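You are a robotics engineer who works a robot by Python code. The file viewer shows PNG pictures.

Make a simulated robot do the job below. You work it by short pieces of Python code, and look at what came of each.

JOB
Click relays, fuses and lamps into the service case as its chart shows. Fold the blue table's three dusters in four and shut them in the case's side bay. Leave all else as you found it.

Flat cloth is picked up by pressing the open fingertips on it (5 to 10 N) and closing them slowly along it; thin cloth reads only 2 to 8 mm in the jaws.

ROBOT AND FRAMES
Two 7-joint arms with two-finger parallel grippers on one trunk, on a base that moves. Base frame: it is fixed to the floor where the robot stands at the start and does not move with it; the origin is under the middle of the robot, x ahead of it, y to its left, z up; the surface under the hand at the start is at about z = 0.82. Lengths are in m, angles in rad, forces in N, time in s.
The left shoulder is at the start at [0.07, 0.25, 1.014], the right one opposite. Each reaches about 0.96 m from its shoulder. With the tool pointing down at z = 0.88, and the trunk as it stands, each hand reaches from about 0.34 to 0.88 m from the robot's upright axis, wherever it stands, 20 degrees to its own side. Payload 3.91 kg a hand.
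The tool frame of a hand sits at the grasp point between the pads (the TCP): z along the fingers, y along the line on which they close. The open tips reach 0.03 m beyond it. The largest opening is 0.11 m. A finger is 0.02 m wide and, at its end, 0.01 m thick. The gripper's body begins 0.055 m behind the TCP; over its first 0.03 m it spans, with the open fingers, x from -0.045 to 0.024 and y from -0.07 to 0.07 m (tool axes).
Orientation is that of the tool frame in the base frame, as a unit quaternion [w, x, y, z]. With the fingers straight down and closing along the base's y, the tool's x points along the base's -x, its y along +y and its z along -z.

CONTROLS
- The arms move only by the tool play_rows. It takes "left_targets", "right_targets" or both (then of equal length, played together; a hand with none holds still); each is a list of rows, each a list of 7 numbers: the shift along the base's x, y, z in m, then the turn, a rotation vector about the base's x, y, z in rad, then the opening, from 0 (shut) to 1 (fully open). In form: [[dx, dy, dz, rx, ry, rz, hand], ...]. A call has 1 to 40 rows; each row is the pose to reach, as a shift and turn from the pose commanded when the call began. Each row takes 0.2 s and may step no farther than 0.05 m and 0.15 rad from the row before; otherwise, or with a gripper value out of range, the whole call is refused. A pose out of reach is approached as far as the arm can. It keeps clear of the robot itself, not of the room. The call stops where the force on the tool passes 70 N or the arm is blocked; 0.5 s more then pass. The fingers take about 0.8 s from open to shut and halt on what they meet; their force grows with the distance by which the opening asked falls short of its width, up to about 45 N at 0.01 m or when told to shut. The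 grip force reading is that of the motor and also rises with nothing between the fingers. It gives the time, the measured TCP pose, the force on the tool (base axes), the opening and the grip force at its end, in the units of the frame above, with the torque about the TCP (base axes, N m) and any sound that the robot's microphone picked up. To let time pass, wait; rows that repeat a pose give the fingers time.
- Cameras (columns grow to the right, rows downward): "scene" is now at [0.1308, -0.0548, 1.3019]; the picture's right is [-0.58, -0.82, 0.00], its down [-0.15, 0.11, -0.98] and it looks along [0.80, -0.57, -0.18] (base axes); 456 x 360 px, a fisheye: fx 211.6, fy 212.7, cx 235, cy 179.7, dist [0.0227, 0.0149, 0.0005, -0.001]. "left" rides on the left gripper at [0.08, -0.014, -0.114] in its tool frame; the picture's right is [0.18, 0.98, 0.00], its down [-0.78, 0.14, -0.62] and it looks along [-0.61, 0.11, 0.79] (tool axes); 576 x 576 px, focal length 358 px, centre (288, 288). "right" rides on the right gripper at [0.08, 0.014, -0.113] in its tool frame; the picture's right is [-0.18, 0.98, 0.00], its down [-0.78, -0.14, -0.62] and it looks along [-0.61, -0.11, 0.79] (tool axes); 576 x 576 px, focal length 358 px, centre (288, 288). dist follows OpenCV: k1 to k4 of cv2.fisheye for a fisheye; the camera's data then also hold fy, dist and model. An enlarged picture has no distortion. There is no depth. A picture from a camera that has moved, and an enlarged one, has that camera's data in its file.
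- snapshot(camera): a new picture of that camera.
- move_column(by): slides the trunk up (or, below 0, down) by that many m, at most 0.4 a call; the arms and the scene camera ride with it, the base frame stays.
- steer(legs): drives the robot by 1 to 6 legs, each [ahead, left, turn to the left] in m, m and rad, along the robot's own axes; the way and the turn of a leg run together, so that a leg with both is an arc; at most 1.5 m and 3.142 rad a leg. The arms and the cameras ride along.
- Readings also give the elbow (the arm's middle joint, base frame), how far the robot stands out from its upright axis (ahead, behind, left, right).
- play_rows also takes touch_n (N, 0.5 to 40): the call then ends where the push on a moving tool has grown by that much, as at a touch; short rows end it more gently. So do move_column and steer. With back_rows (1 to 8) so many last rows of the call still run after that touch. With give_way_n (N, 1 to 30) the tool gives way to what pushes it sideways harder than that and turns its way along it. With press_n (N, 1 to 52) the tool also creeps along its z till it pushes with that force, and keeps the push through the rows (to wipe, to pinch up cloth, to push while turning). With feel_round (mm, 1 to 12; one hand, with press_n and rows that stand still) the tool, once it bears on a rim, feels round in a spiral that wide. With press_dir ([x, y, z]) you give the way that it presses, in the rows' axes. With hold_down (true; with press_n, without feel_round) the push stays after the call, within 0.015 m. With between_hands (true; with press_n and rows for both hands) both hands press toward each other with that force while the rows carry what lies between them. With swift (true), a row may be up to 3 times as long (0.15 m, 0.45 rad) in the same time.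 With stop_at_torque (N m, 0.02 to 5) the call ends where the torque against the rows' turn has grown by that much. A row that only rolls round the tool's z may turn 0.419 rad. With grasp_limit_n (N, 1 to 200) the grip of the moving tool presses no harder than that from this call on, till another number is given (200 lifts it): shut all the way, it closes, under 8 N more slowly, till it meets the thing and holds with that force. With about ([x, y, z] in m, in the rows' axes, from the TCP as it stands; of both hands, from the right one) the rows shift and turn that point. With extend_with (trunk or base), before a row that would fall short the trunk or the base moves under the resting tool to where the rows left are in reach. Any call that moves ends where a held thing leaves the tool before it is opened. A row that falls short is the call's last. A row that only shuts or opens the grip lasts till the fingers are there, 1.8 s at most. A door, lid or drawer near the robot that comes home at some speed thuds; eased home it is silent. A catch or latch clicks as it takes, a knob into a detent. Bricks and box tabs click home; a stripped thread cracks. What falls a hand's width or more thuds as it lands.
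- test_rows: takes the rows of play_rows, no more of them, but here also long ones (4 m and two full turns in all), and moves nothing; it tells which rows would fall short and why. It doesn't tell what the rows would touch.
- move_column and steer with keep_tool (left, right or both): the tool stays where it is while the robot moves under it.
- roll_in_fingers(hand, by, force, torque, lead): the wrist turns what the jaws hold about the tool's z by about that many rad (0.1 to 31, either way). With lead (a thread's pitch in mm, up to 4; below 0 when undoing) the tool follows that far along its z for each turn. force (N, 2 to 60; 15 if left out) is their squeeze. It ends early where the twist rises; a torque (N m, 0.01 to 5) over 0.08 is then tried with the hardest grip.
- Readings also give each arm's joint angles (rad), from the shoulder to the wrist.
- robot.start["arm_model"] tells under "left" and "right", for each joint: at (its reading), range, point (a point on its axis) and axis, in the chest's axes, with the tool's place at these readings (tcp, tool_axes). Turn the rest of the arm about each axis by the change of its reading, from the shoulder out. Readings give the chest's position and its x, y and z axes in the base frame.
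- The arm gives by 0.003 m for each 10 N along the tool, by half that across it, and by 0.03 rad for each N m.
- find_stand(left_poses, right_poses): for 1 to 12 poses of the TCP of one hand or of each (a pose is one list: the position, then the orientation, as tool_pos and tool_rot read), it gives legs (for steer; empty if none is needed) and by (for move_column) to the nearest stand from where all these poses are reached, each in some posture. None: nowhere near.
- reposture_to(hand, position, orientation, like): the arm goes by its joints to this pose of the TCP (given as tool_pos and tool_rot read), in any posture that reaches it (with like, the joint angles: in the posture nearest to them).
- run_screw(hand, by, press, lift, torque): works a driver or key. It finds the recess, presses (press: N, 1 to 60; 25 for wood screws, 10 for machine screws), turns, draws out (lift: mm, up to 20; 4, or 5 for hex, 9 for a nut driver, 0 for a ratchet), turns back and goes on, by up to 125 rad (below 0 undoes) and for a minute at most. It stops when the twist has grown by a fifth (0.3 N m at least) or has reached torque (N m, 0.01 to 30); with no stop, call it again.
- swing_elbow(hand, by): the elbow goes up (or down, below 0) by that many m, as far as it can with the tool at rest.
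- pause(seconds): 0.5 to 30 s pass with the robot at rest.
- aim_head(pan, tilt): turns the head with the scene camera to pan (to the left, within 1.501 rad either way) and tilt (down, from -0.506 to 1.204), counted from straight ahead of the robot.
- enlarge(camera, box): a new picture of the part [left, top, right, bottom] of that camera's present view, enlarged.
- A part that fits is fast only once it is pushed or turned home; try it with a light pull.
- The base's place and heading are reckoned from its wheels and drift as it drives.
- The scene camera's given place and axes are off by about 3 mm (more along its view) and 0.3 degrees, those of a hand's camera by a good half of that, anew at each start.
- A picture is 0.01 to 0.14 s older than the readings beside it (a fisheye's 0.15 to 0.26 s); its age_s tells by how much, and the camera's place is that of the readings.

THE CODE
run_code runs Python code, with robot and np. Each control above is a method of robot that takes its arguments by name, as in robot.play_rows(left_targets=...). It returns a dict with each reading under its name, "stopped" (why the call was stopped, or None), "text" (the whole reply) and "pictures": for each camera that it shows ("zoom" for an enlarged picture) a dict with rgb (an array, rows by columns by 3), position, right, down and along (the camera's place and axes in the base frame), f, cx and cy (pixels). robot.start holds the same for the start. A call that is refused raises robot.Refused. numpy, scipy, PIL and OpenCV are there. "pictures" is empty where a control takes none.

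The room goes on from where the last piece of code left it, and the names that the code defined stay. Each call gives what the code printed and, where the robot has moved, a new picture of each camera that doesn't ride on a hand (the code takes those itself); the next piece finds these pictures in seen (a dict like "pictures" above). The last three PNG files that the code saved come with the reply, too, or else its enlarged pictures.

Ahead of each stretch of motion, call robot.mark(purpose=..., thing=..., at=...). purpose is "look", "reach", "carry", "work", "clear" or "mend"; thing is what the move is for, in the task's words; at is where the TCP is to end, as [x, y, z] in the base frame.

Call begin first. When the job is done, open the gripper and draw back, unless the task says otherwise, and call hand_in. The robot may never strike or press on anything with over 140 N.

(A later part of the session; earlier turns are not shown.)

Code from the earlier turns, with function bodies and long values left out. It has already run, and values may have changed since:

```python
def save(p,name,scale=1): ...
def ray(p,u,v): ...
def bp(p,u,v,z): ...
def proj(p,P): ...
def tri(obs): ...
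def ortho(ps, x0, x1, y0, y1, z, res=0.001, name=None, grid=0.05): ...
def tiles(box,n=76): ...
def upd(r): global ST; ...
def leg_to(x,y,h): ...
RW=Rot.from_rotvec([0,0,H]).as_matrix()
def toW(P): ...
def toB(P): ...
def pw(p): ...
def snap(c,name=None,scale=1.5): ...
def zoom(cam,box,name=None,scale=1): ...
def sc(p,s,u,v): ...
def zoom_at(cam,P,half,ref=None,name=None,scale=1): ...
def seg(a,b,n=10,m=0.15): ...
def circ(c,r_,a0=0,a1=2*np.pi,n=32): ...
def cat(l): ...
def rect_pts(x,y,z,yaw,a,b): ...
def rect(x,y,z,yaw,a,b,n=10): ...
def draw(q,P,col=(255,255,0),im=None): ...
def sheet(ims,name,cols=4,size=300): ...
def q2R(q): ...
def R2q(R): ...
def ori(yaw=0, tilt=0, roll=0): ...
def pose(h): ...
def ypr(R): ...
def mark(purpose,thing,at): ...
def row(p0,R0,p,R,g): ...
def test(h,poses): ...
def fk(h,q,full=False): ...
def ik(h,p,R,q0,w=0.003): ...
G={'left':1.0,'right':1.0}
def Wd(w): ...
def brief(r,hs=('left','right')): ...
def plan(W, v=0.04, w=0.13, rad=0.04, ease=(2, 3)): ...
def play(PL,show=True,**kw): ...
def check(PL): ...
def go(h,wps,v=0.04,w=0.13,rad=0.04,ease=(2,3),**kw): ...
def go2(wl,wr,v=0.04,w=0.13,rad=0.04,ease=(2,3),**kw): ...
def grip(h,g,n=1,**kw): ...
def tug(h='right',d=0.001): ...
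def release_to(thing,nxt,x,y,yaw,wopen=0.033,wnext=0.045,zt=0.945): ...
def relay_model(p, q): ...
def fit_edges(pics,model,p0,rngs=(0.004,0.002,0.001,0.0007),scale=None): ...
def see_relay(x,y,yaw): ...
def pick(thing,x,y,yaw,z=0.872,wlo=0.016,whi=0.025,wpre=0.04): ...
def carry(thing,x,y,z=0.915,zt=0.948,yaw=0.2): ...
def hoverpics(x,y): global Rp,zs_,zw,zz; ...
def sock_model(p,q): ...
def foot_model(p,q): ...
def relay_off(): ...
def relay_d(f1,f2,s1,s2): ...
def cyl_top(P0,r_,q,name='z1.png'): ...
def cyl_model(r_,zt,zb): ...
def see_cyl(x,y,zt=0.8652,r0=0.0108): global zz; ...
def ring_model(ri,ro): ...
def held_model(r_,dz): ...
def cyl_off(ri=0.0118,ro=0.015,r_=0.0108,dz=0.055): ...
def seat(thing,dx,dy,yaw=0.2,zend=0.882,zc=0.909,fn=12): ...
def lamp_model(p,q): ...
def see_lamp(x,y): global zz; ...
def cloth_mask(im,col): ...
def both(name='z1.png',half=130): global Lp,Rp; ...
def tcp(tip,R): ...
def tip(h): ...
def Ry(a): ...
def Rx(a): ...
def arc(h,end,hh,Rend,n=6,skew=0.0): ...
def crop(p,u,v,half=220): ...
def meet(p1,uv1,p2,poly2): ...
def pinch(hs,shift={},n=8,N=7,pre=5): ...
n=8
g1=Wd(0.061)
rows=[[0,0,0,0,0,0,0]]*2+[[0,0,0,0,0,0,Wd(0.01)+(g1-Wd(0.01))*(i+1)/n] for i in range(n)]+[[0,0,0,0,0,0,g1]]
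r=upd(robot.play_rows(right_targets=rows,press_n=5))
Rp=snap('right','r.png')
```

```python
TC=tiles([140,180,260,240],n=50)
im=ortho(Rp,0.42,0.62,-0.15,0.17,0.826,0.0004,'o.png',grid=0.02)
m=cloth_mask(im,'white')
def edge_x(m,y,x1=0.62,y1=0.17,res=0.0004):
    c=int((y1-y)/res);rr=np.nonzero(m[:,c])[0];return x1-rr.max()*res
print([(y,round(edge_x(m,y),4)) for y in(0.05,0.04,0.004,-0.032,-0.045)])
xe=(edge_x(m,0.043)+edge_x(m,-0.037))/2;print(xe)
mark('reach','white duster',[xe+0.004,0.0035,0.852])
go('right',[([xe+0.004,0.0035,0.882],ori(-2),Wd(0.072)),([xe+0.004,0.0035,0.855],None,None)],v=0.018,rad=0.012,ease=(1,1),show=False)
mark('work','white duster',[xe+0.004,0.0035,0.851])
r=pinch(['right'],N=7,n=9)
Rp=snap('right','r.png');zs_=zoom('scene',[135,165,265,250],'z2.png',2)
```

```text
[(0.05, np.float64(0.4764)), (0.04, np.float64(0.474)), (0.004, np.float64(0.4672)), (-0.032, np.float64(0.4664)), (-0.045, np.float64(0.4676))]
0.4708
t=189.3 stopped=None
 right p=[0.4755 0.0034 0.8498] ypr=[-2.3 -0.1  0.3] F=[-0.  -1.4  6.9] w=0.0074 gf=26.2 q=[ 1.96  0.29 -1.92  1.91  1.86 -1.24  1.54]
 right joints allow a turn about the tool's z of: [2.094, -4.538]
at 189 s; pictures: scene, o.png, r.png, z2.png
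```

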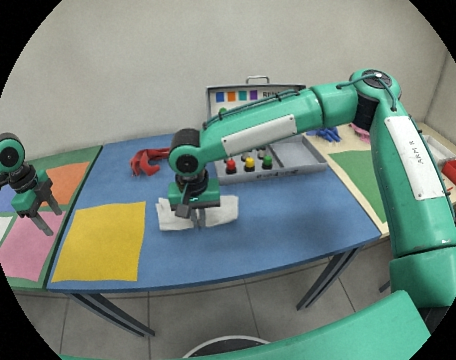

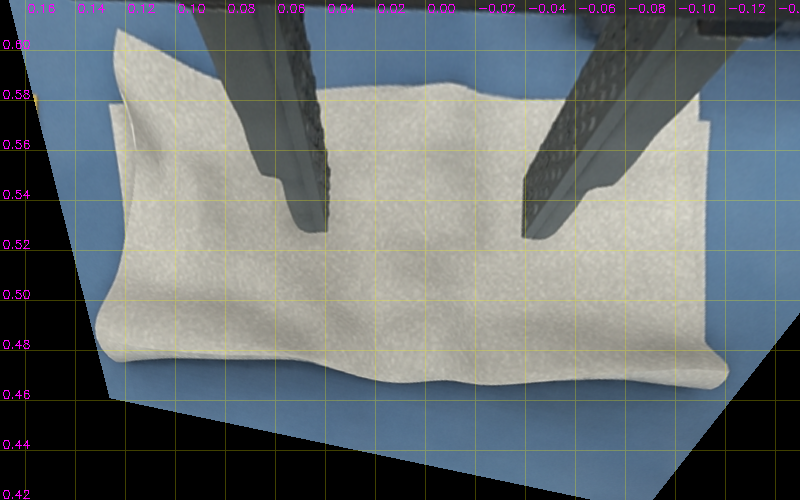

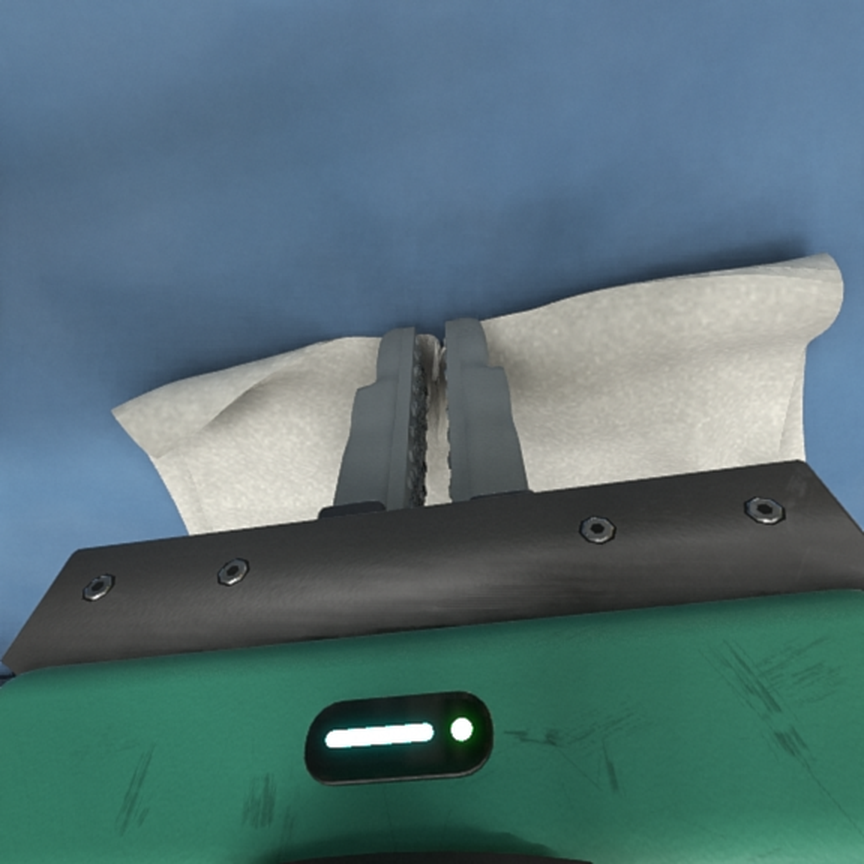

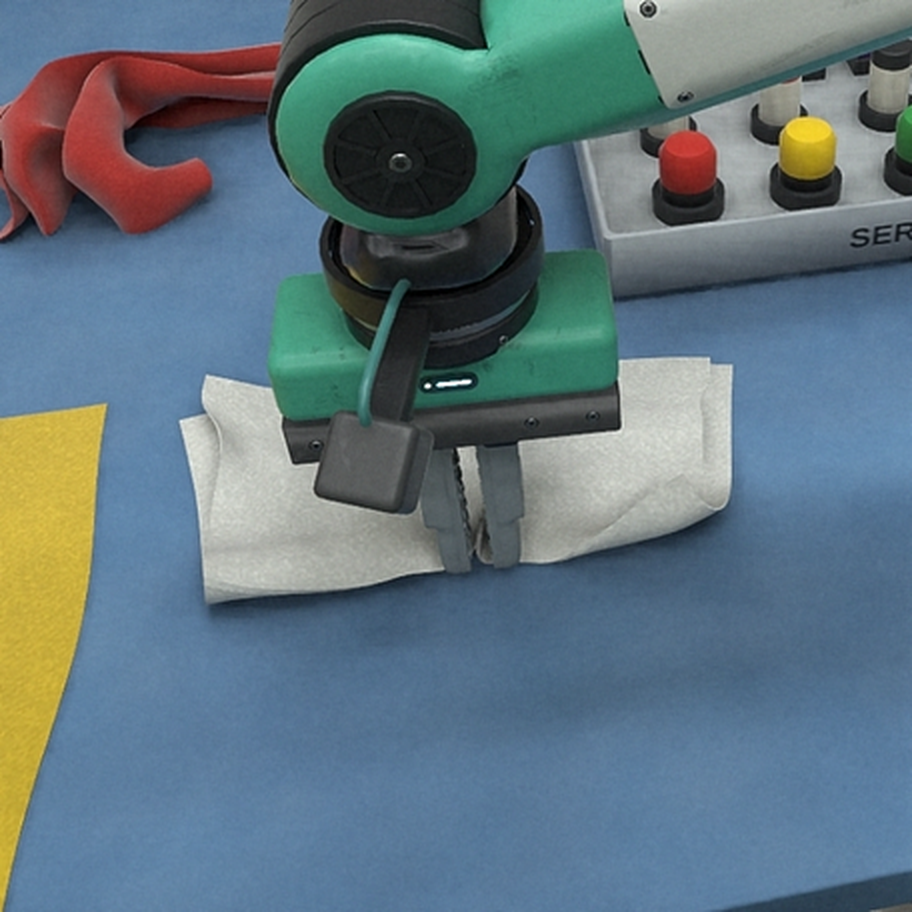

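```python
mark('work','white duster',[0.485,0.0035,0.91])
go('right',[([0.485,0.0035,0.91],None,None)],v=0.015,ease=(1,1))
Rp=snap('right','r.png');zs_=zoom('scene',[135,155,265,250],'z2.png',2);Lp=snap('left','l.png',1)
```

```text
t=190.8 stopped=None
 right p=[0.4838 0.0039 0.9077] ypr=[-2.3 -0.2  0.3] F=[ 0.2 -0.2 -0.2] w=0.0028 gf=5.8 q=[ 2.03  0.31 -1.85  1.86  1.96 -1.33  1.48]
 right joints allow a turn about the tool's z of: [2.094, -4.538]
at 191 s; pictures: scene, r.png, z2.png, l.png
```

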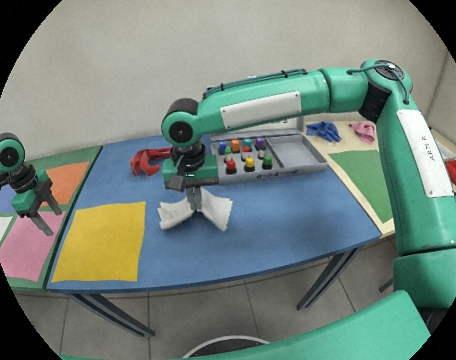

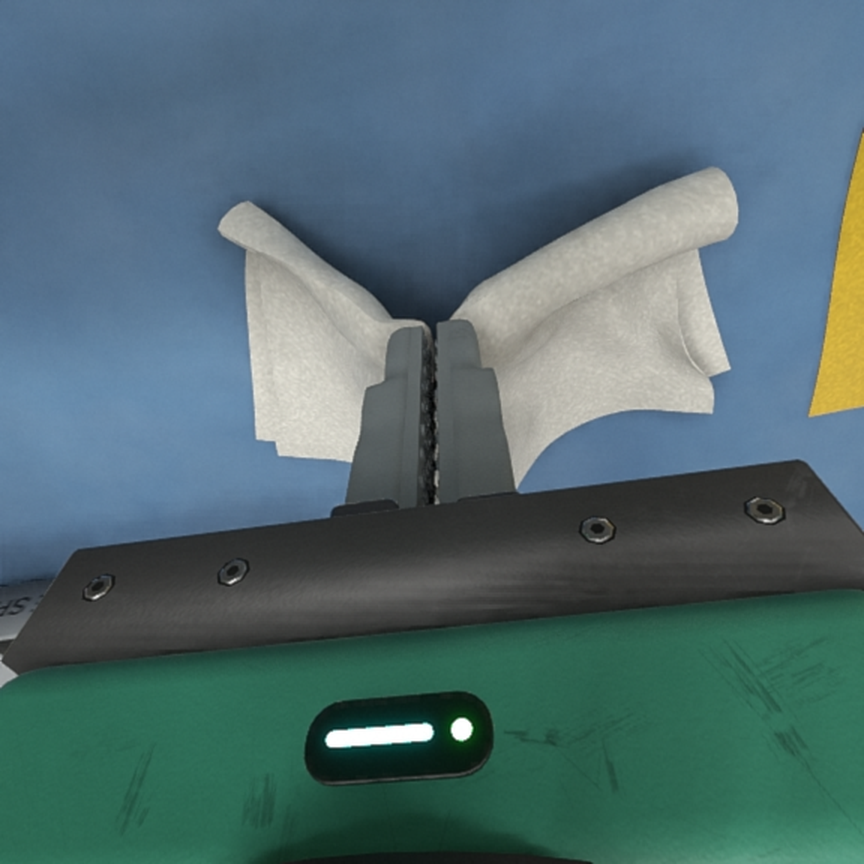

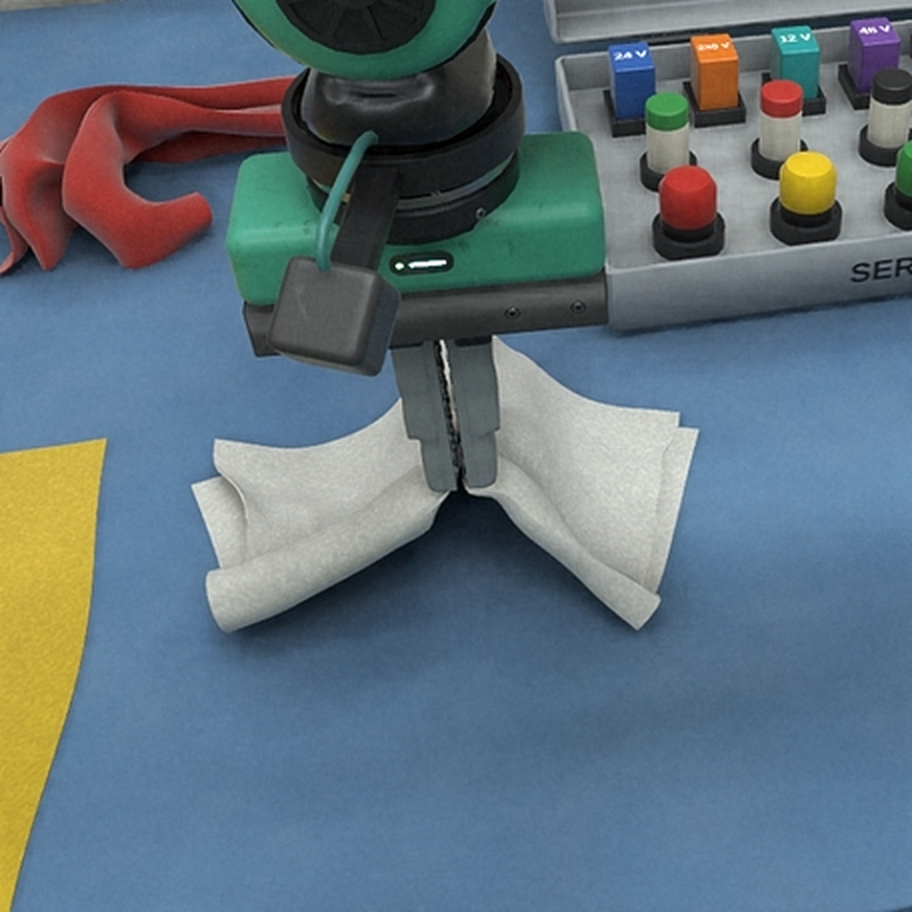

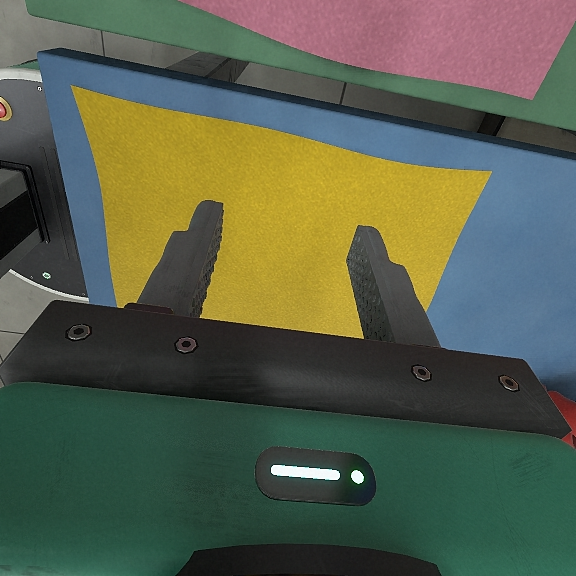

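```python
mark('carry','white duster',[0.50,-0.30,0.985])
go('right',[([0.487,0.0,0.975],None,0),([0.49,-0.15,0.985],ori(35),None)],v=0.025,w=0.08,rad=0.03)
Rp=snap('right','r.png');zs_=zoom_at('scene',tip('right')+[0,0.02,-0.04],60,None,'z2.png',2)
```

```text
t=193.8 stopped=None
 right p=[ 0.4909 -0.1504  0.985 ] ypr=[35.1  0.   0.1] F=[ 0.3 -0.2 -0.2] w=0.0028 gf=5.6 q=[ 2.06  0.7  -1.72  1.96  1.98 -1.59  0.62]
 right joints allow a turn about the tool's z of: [2.793, -3.665]
at 194 s; pictures: scene, r.png, z2.png
```

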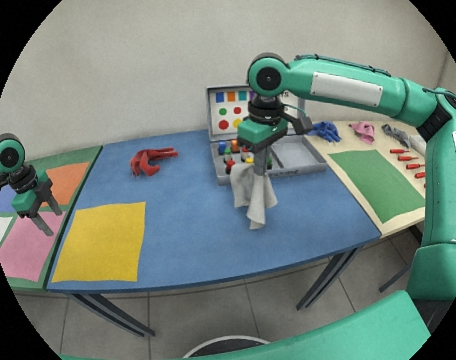

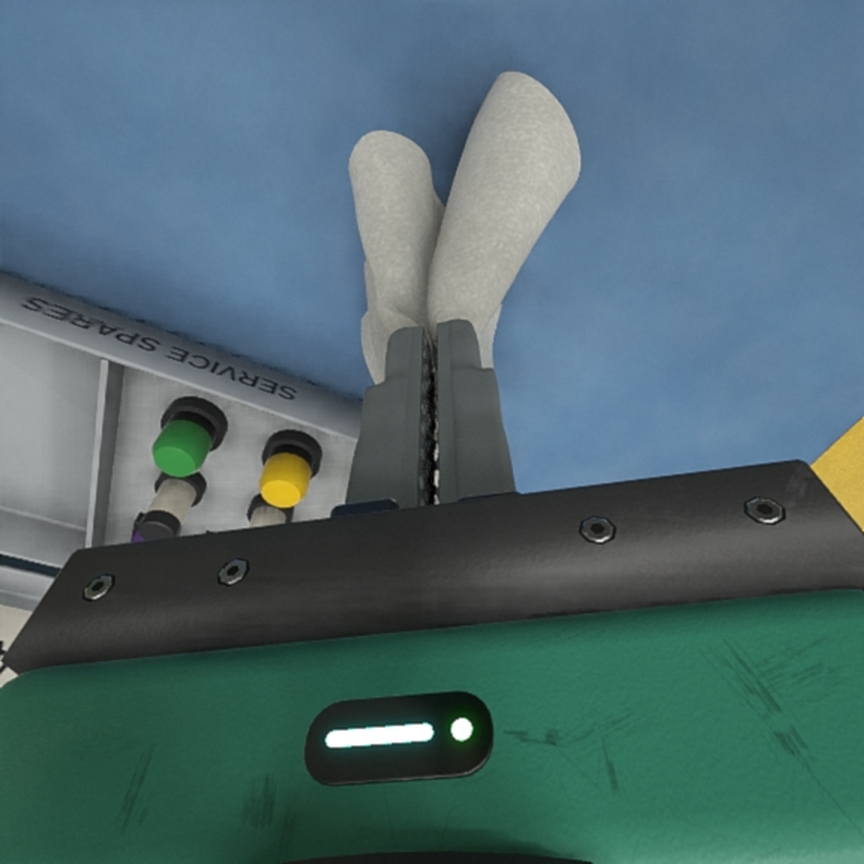

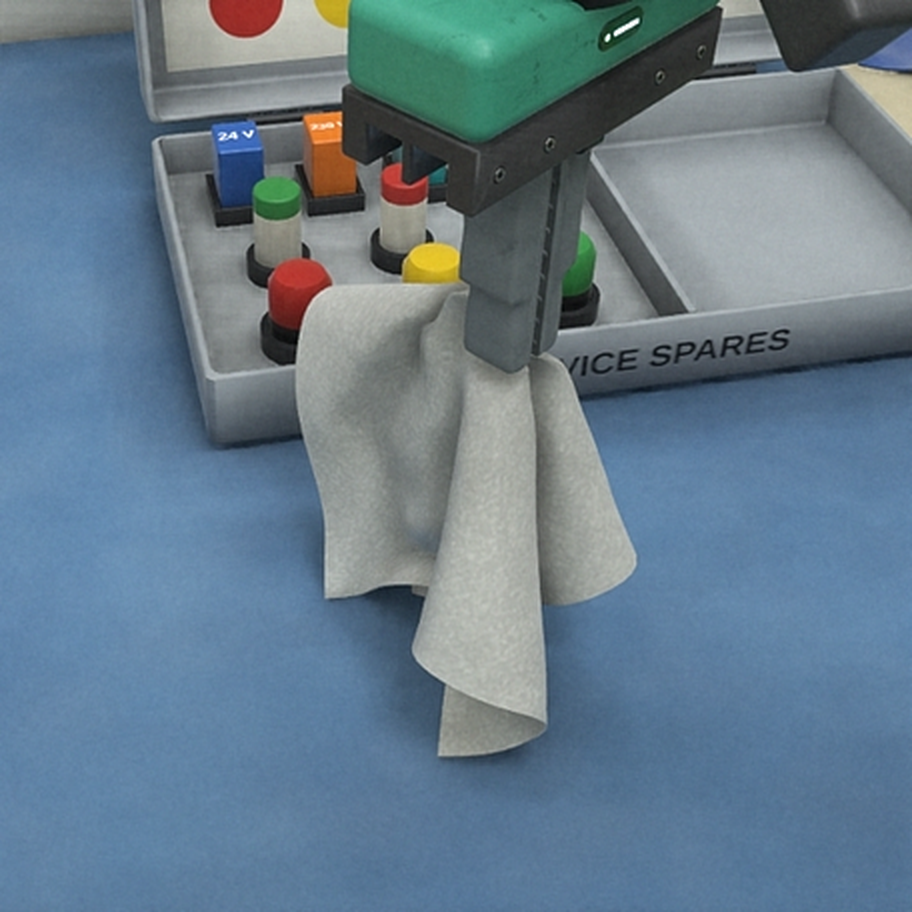

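```python
mark('mend','white duster',[0.565,-0.16,0.865])
R1_=ori(90);R2_=Ry(10)*ori(90)
go('right',[(tcp([0.425,-0.16,0.975],R1_),R1_,0),(tcp([0.49,-0.16,0.90],R1_),None,None),(tcp([0.56,-0.16,0.84],R2_),R2_,None)],v=0.022,w=0.11,rad=0.025)
Rp=snap('right','r.png');zs_=zoom_at('scene',[0.49,-0.12,0.83],55,None,'z2.png',2)
```

```text
t=198.7 stopped=None
 right p=[ 0.5651 -0.1599  0.8688] ypr=[89.9 -0.   9.9] F=[-0.   0.1  0.2] w=0.0028 gf=5.4 q=[ 1.76  0.63 -1.71  1.71  1.87 -1.61 -0.51]
 right joints allow a turn about the tool's z of: [3.84, -2.443]
at 199 s; pictures: scene, r.png, z2.png
```

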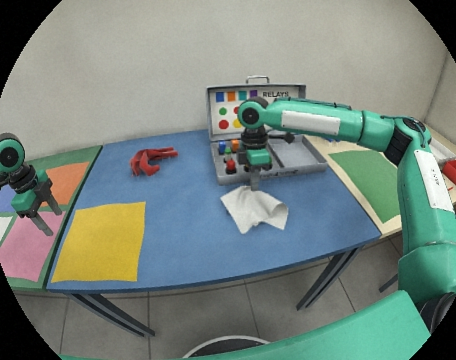

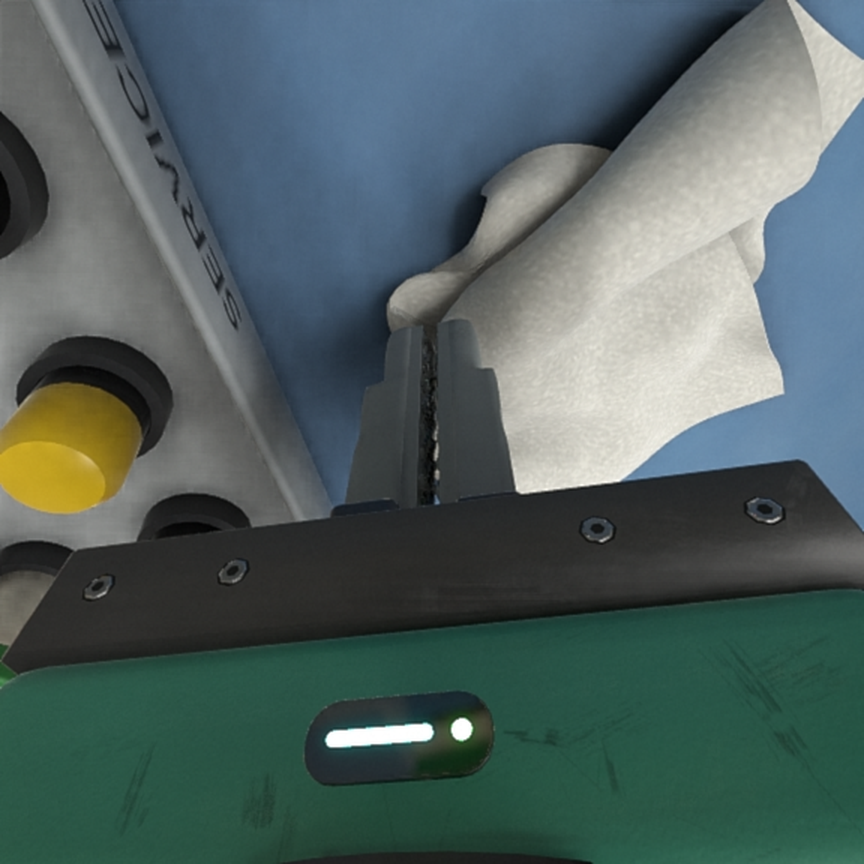

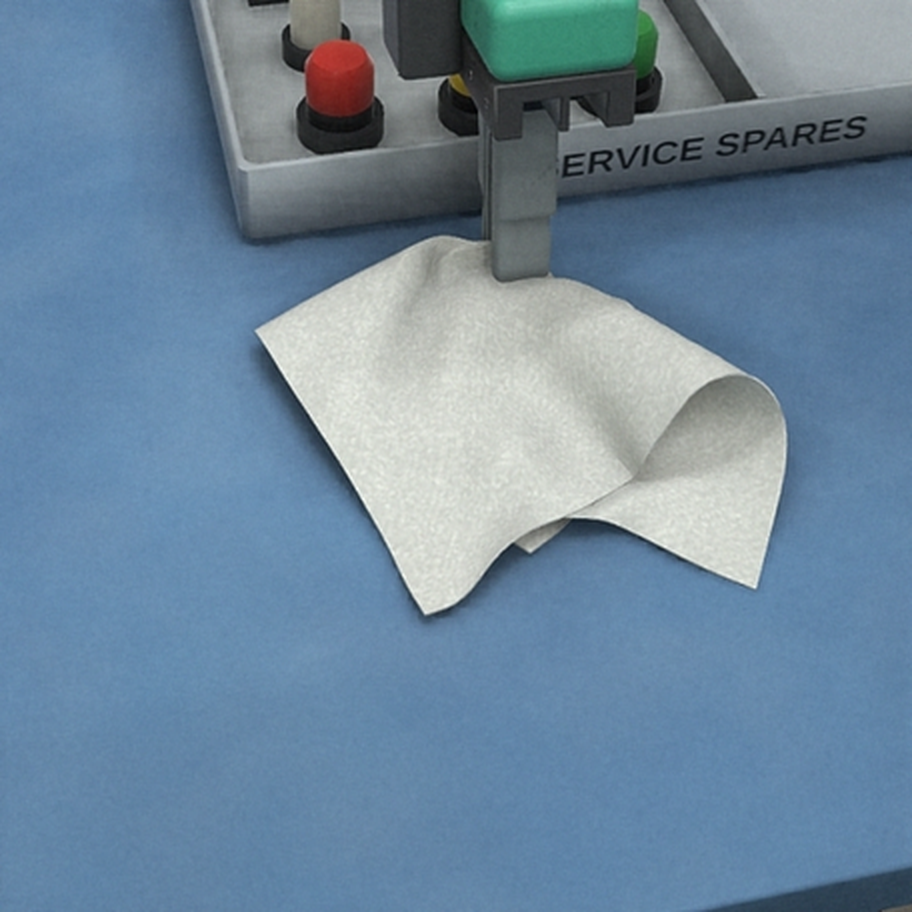

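```python
zs_prev=zs_;Rp_prev=Rp
print('B',tri([sc(Rp,1.5,783,394),sc(zs_,2,427,613)]),'A',bp(*sc(zs_,2,756,588),0.822))
mark('mend','white duster',[0.42,-0.21,0.93])
upd(robot.play_rows(right_targets=[[0,0,0,0,0,0,Wd(0.022)]]));G['right']=Wd(0.022)
go('right',[([0.56,-0.165,0.93],ori(85),Wd(0.03)),([0.43,-0.225,0.94],ori(60),Wd(0.045))],rad=0.03)
Rp=snap('right','r.png');zs_=zoom_at('scene',[0.47,-0.14,0.83],50,None,'z2.png',2)
```

```text
B (array([ 0.4247, -0.0964,  0.8264]), [[-0.5, 0.8], [0.8, 0.4]]) A [ 0.4164 -0.2014  0.822 ]
t=201.7 stopped=None
 right p=[ 0.43   -0.2254  0.9404] ypr=[59.9  0.2  0.3] F=[0.2 0.2 0.2] w=0.0448 gf=0.1 q=[ 1.98  0.97 -1.67  2.22  1.9  -1.62  0.2 ]
 right joints allow a turn about the tool's z of: [2.793, -3.142]
at 202 s; pictures: scene, r.png, z2.png
```

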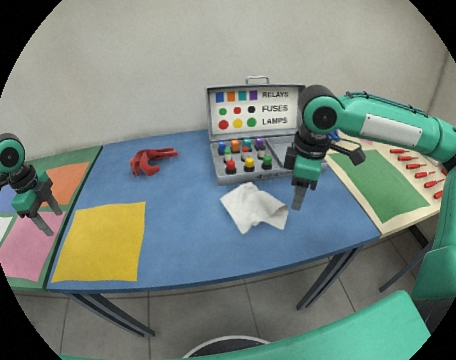

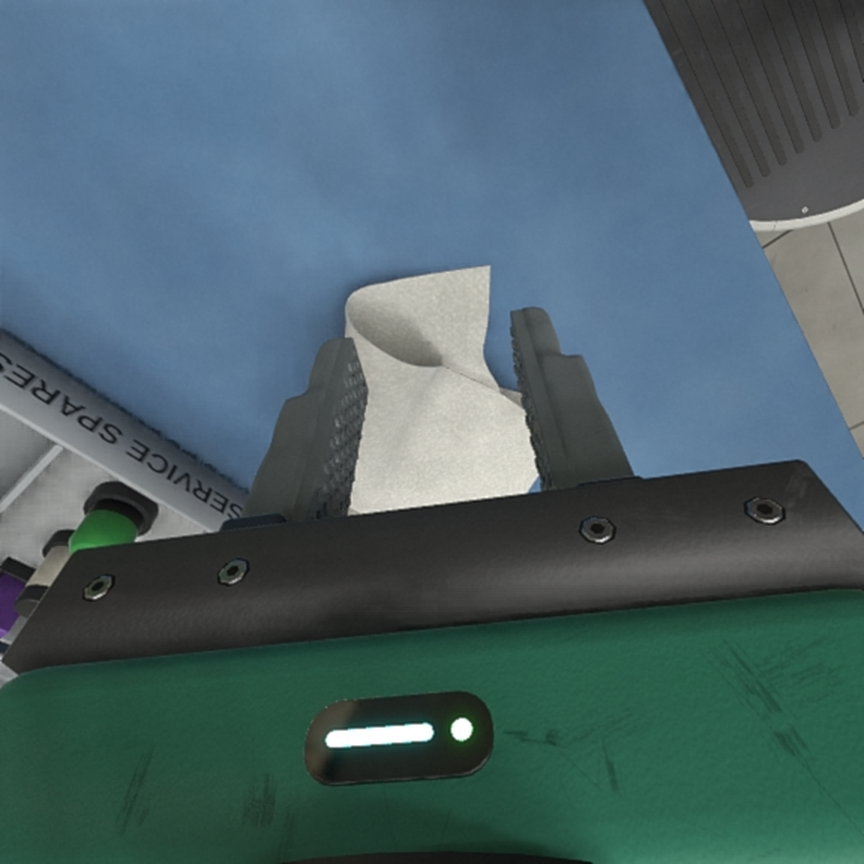

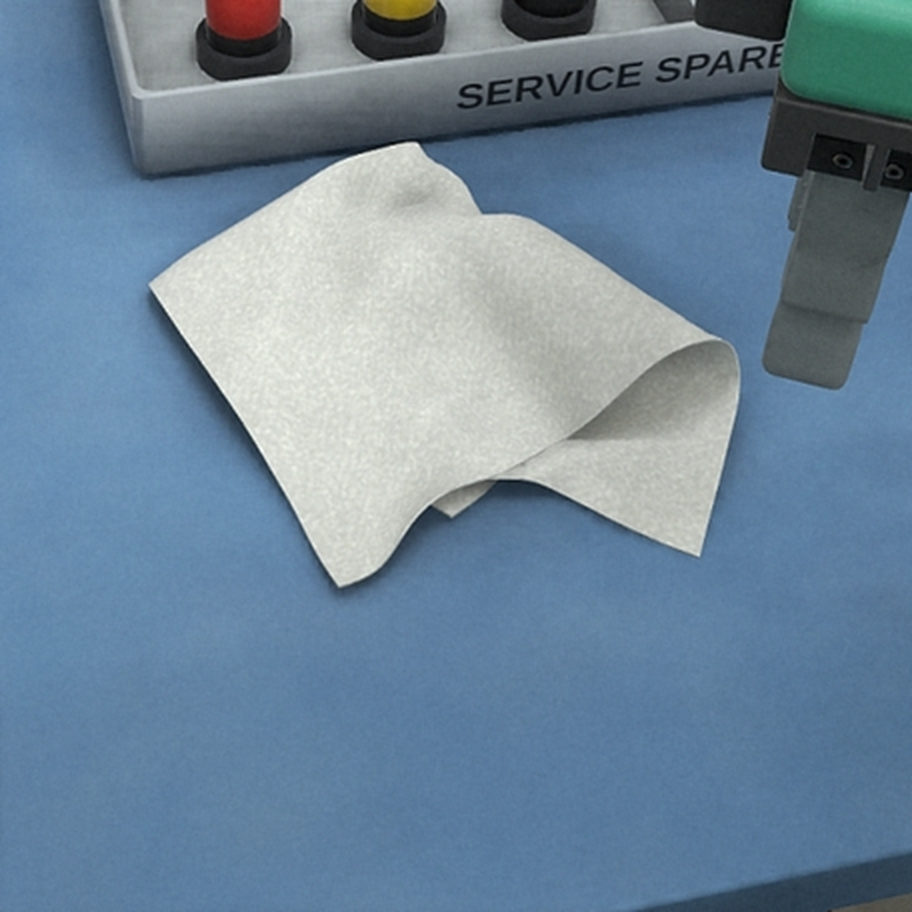

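```python
print('A',tri([sc(Rp,1.5,490,266),sc(zs_,2,700,556)]))
polyA=np.array([(700,556),(718,490),(733,425),(740,380),(734,352),(720,340),(690,345),(650,368),(610,405),(570,438),(500,474),(440,500),(410,525),(385,565),(365,580),(340,588)])/2
for uv in[(440,272),(390,280),(355,291),(346,312),(365,338),(400,360),(440,366),(500,391)]: print('edge AB',meet(Rp,np.array(uv)/1.5,zs_,polyA))
polyO=np.array([(700,556),(620,522),(560,492),(530,480),(497,480)])/2
for uv in[(490,300),(486,340),(487,365),(498,388)]: print('other edge',meet(Rp,np.array(uv)/1.5,zs_,polyO))
polyB=np.array([(635,478),(570,517),(520,540),(490,560),(465,595),(445,608),(427,613)])/2
for uv in[(783,394),(782,372),(770,330),(755,288),(742,255),(728,235)]: print('B side',meet(Rp_prev,np.array(uv)/1.5,zs_prev,polyB))
polyC=np.array([(427,613),(370,510),(320,430),(255,331)])/2
for uv in[(740,405),(700,422),(660,448),(625,478)]: print('B other',meet(Rp_prev,np.array(uv)/1.5,zs_prev,polyC))
ortho(zs_,0.38,0.62,-0.26,-0.02,0.825,0.0003,'o.png',grid=0.02)
```

```text
A (array([ 0.4161, -0.2023,  0.8207]), [[-0.6, 1.9], [1.6, 1.7]])
edge AB (array([ 0.4348, -0.2136,  0.8159]), np.float64(0.11186560557736039))
edge AB (array([ 0.4542, -0.226 ,  0.8174]), np.float64(0.10604305702482748))
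edge AB (array([ 0.4679, -0.2339,  0.8232]), np.float64(0.007999931151508245))
edge AB (array([ 0.4722, -0.2331,  0.8375]), np.float64(0.13176679971394123))
edge AB (array([ 0.5044, -0.1974,  0.7712]), np.float64(0.005809860787422004))
edge AB (array([ 0.5114, -0.1611,  0.7417]), np.float64(0.030971404108002618))
edge AB (array([ 0.5103, -0.1195,  0.6982]), np.float64(0.044445011847647264))
edge AB (array([ 0.4622, -0.123 ,  0.7832]), np.float64(0.12483867957695957))
other edge (array([ 0.4241, -0.191 ,  0.8232]), np.float64(0.2559896494349744))
other edge (array([ 0.4376, -0.1759,  0.8236]), np.float64(0.3046877925230758))
other edge (array([ 0.4448, -0.1658,  0.8262]), np.float64(0.12426398481417547))
other edge (array([ 0.4473, -0.1539,  0.8304]), np.float64(0.12456254068440659))
B side (array([ 0.4248, -0.0971,  0.8269]), np.float64(0.07439959295890743))
B side (array([ 0.4284, -0.109 ,  0.8275]), np.float64(0.11619833612061892))
B side (array([ 0.4423, -0.1335,  0.8331]), np.float64(0.2496549285336266))
B side (array([ 0.449 , -0.1497,  0.8302]), np.float64(0.2396696006085076))
B side (array([ 0.4551, -0.1621,  0.8291]), np.float64(0.23464307754750527))
B side (array([ 0.4596, -0.169 ,  0.827 ]), np.float64(0.2895700002497025))
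B other (array([ 0.4398, -0.0937,  0.8232]), np.float64(0.2633746719933707))
B other (array([ 0.4565, -0.0902,  0.8233]), np.float64(0.28509420076114356))
B other (array([ 0.475 , -0.0847,  0.8266]), np.float64(0.24334794318207287))
B other (array([ 0.4922, -0.0782,  0.8319]), np.float64(0.2855739402711135))
at 202 s; pictures: o.png
```

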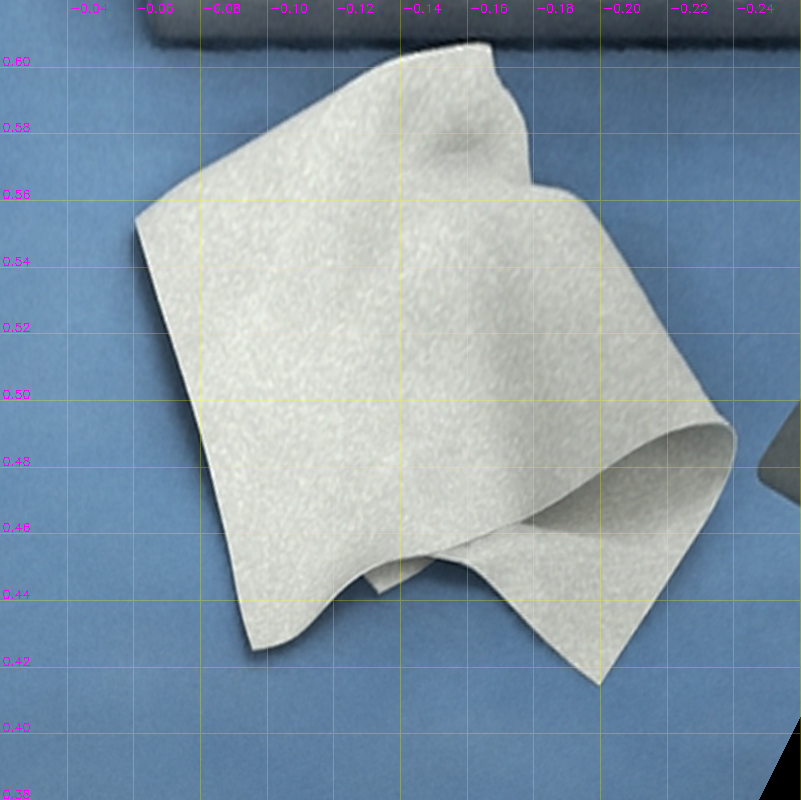

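```python
def hd(a): return np.array([np.cos(np.radians(a)),np.sin(np.radians(a)),0])
mark('mend','white duster',[0.442,-0.108,0.852])
go2([([0.447,-0.06,0.925],ori(-70),Wd(0.036)),([0.442,-0.108,0.882],ori(-68),None)],
    [([0.435,-0.29,0.935],ori(-22),Wd(0.036)),([0.435,-0.295,0.93],ori(-32),None)],rad=0.03)
Lp=snap('left');a=zoom('left',[150,60,430,340]);ortho(a,0.39,0.51,-0.17,-0.05,0.826,0.12/576,'o.png',grid=0.01);save(a,'z1.png')
```

```text
t=205.9 stopped=None
 left p=[ 0.4418 -0.1087  0.8821] ypr=[-67.8  -0.2   0. ] F=[-0.1  0.2  0.1] w=0.0355 gf=0.1 q=[ 2.11  0.02 -1.93  1.78  2.07 -1.17  0.37]
 right p=[ 0.4349 -0.2949  0.9296] ypr=[-31.6  -0.1  -0.2] F=[ 0.  -0.1 -0.1] w=0.0358 gf=0.1 q=[ 2.07  1.13 -1.81  2.21  1.86 -1.62  1.61]
 left joints allow a turn about the tool's z of: [3.491, -2.793] | right joints allow a turn about the tool's z of: [1.396, -4.538]
at 206 s; pictures: scene, o.png, z1.png
```

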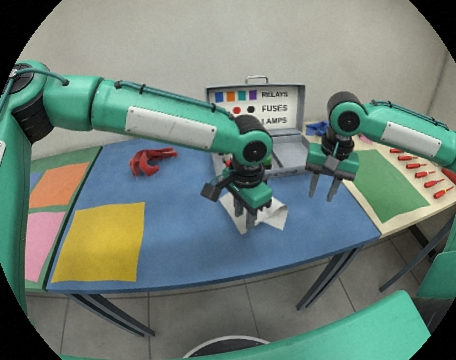

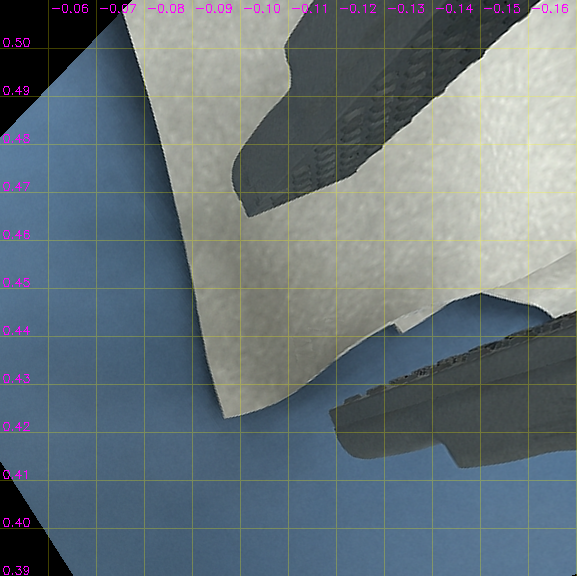

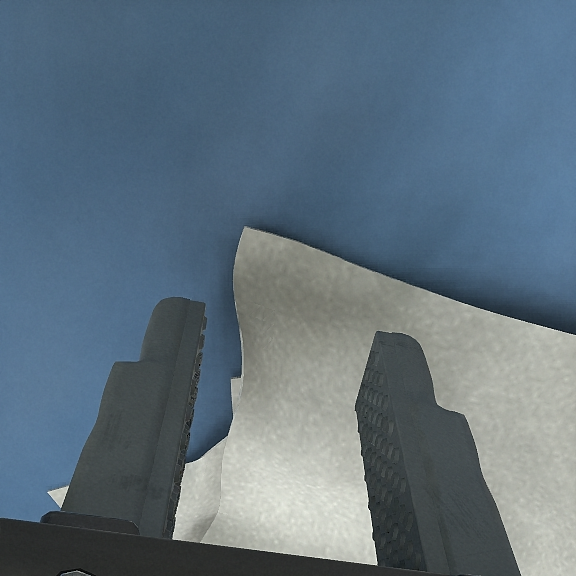

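```python
go('left',[([0.439,-0.1065,0.855],ori(-68),None)],v=0.014,ease=(1,1),show=False)
r=pinch(['left'],{'left':0.016*hd(22)},N=5,n=7,pre=4)
a=zoom('left',[190,130,390,330],'z1.png',1.3)
```

```text
t=209.6 stopped=None
 left p=[ 0.4523 -0.1009  0.8506] ypr=[-68.2   0.2  -0.2] F=[-2.2 -1.9  4.4] w=0.0016 gf=45.2 q=[ 2.05  0.03 -1.97  1.78  2.01 -1.13  0.36]
 left joints allow a turn about the tool's z of: [3.491, -2.967]
at 210 s; pictures: scene, z1.png
```

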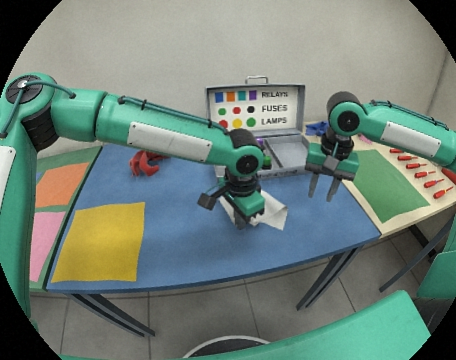

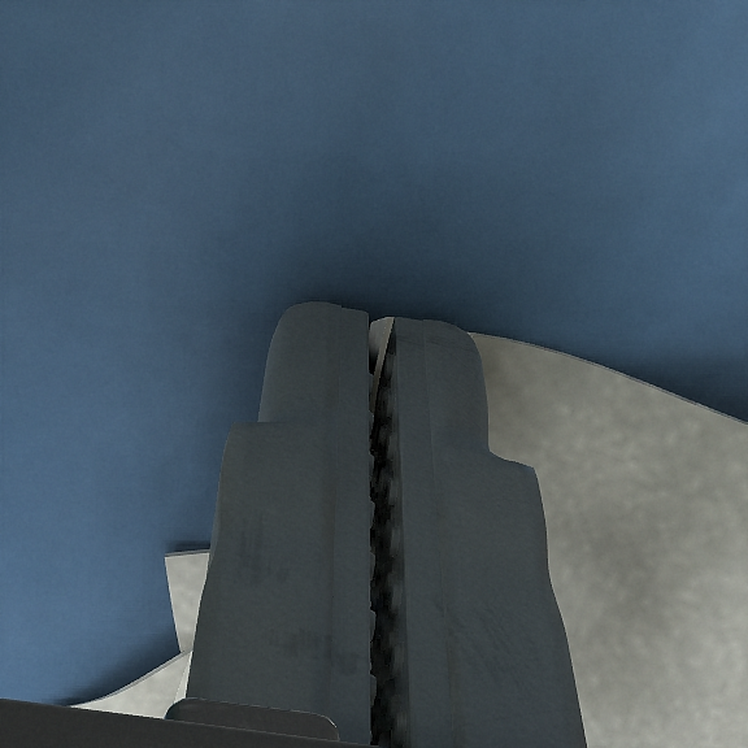

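```python
mark('mend','white duster',[0.44,-0.195,0.885])
go2([([0.45,-0.085,0.895],ori(-72),None),([0.44,-0.005,0.915],ori(-90),None)],
    [([0.436,-0.28,0.925],None,None),([0.44,-0.20,0.89],ori(-32),None)],v=0.022,rad=0.02)
both(half=170);zs_=zoom_at('scene',[0.47,-0.10,0.85],55,None,'z2.png',2)
ortho(Rp,0.38,0.52,-0.26,-0.12,0.821,0.14/576,'o.png',grid=0.01)
```

```text
t=211.8 stopped=None
 left p=[ 0.4413 -0.0041  0.9132] ypr=[-89.7  -0.    0.2] F=[-0.2  0.5  0.2] w=0.0016 gf=44.6 q=[ 2.12  0.31 -1.89  1.99  2.01 -1.26 -0.04]
 right p=[ 0.4405 -0.1995  0.8905] ypr=[-32.2  -0.2  -0.2] F=[ 0.2 -0.2  0.2] w=0.0358 gf=0.1 q=[ 1.99  0.88 -1.84  2.22  1.82 -1.46  1.85]
 left joints allow a turn about the tool's z of: [2.967, -3.665] | right joints allow a turn about the tool's z of: [1.396, -4.887]
at 212 s; pictures: scene, z1.png, z2.png, o.png
```

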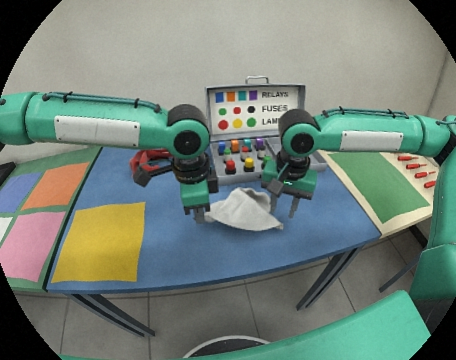

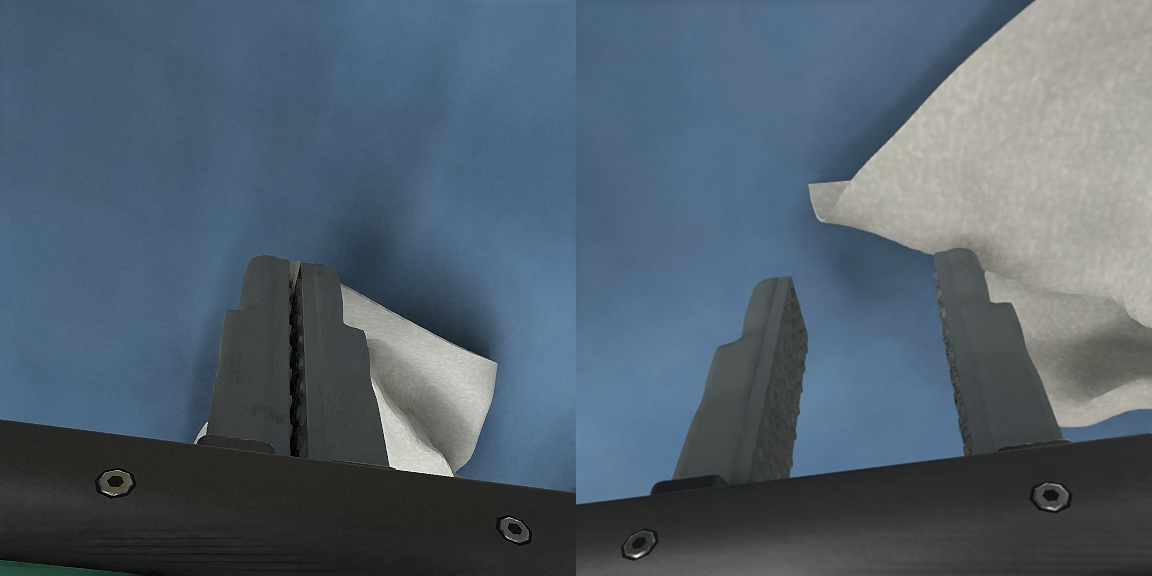

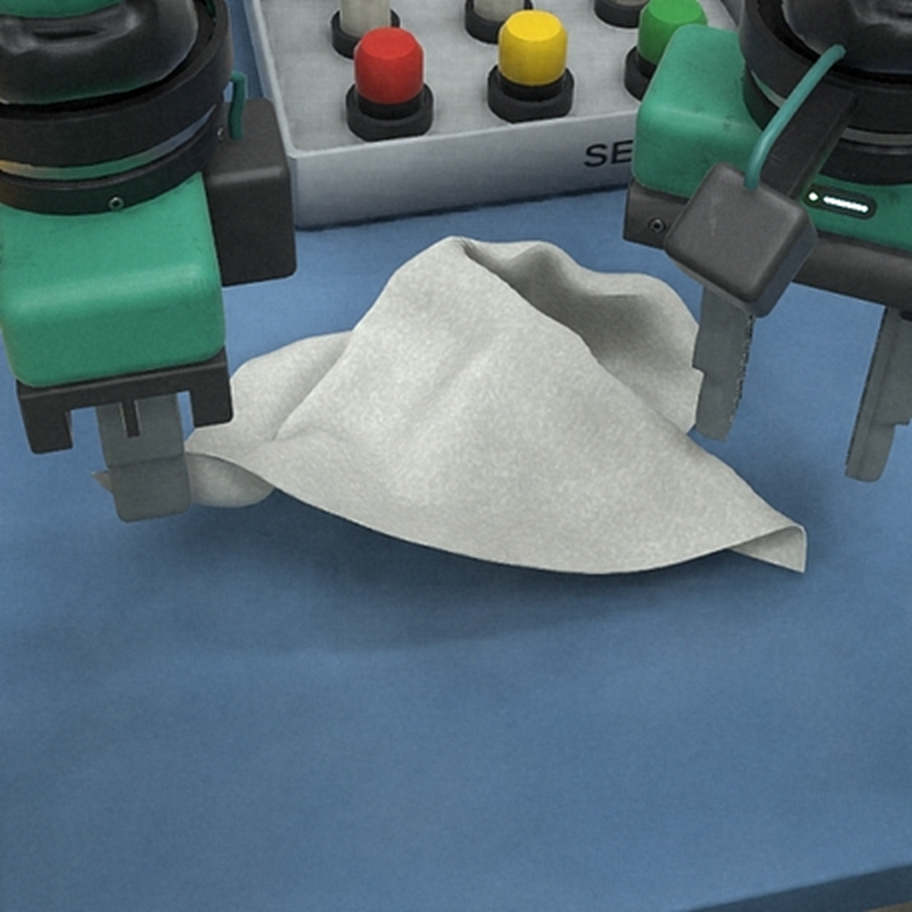

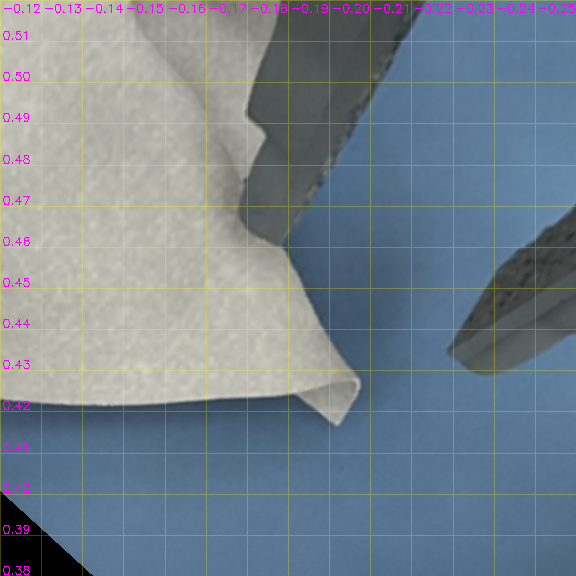

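```python
mark('mend','white duster',[0.432,-0.18,0.885])
go2([([0.438,0.03,0.92],ori(-90),None)],[([0.432,-0.18,0.892],ori(88),None)],v=0.02,w=0.14)
both(half=170);zs_=zoom_at('scene',[0.46,-0.09,0.85],55,None,'z2.png',2)
ortho(Rp,0.38,0.52,-0.24,-0.10,0.823,0.14/576,'o.png',grid=0.01)
```

```text
t=215.7 stopped=None
 left p=[0.4373 0.0296 0.9201] ypr=[-90.1  -0.1   0.1] F=[-0.   0.1  0. ] w=0.0016 gf=45.1 q=[ 2.14  0.4  -1.9   2.05  2.01 -1.27 -0.08]
 right p=[ 0.4315 -0.1799  0.8913] ypr=[87.9  0.1  0.3] F=[0.1 0.  0. ] w=0.0358 gf=0.1 q=[ 1.87  0.84 -1.69  2.23  1.79 -1.53 -0.16]
 left joints allow a turn about the tool's z of: [2.967, -3.665] | right joints allow a turn about the tool's z of: [3.142, -2.793]
at 216 s; pictures: scene, z1.png, z2.png, o.png
```

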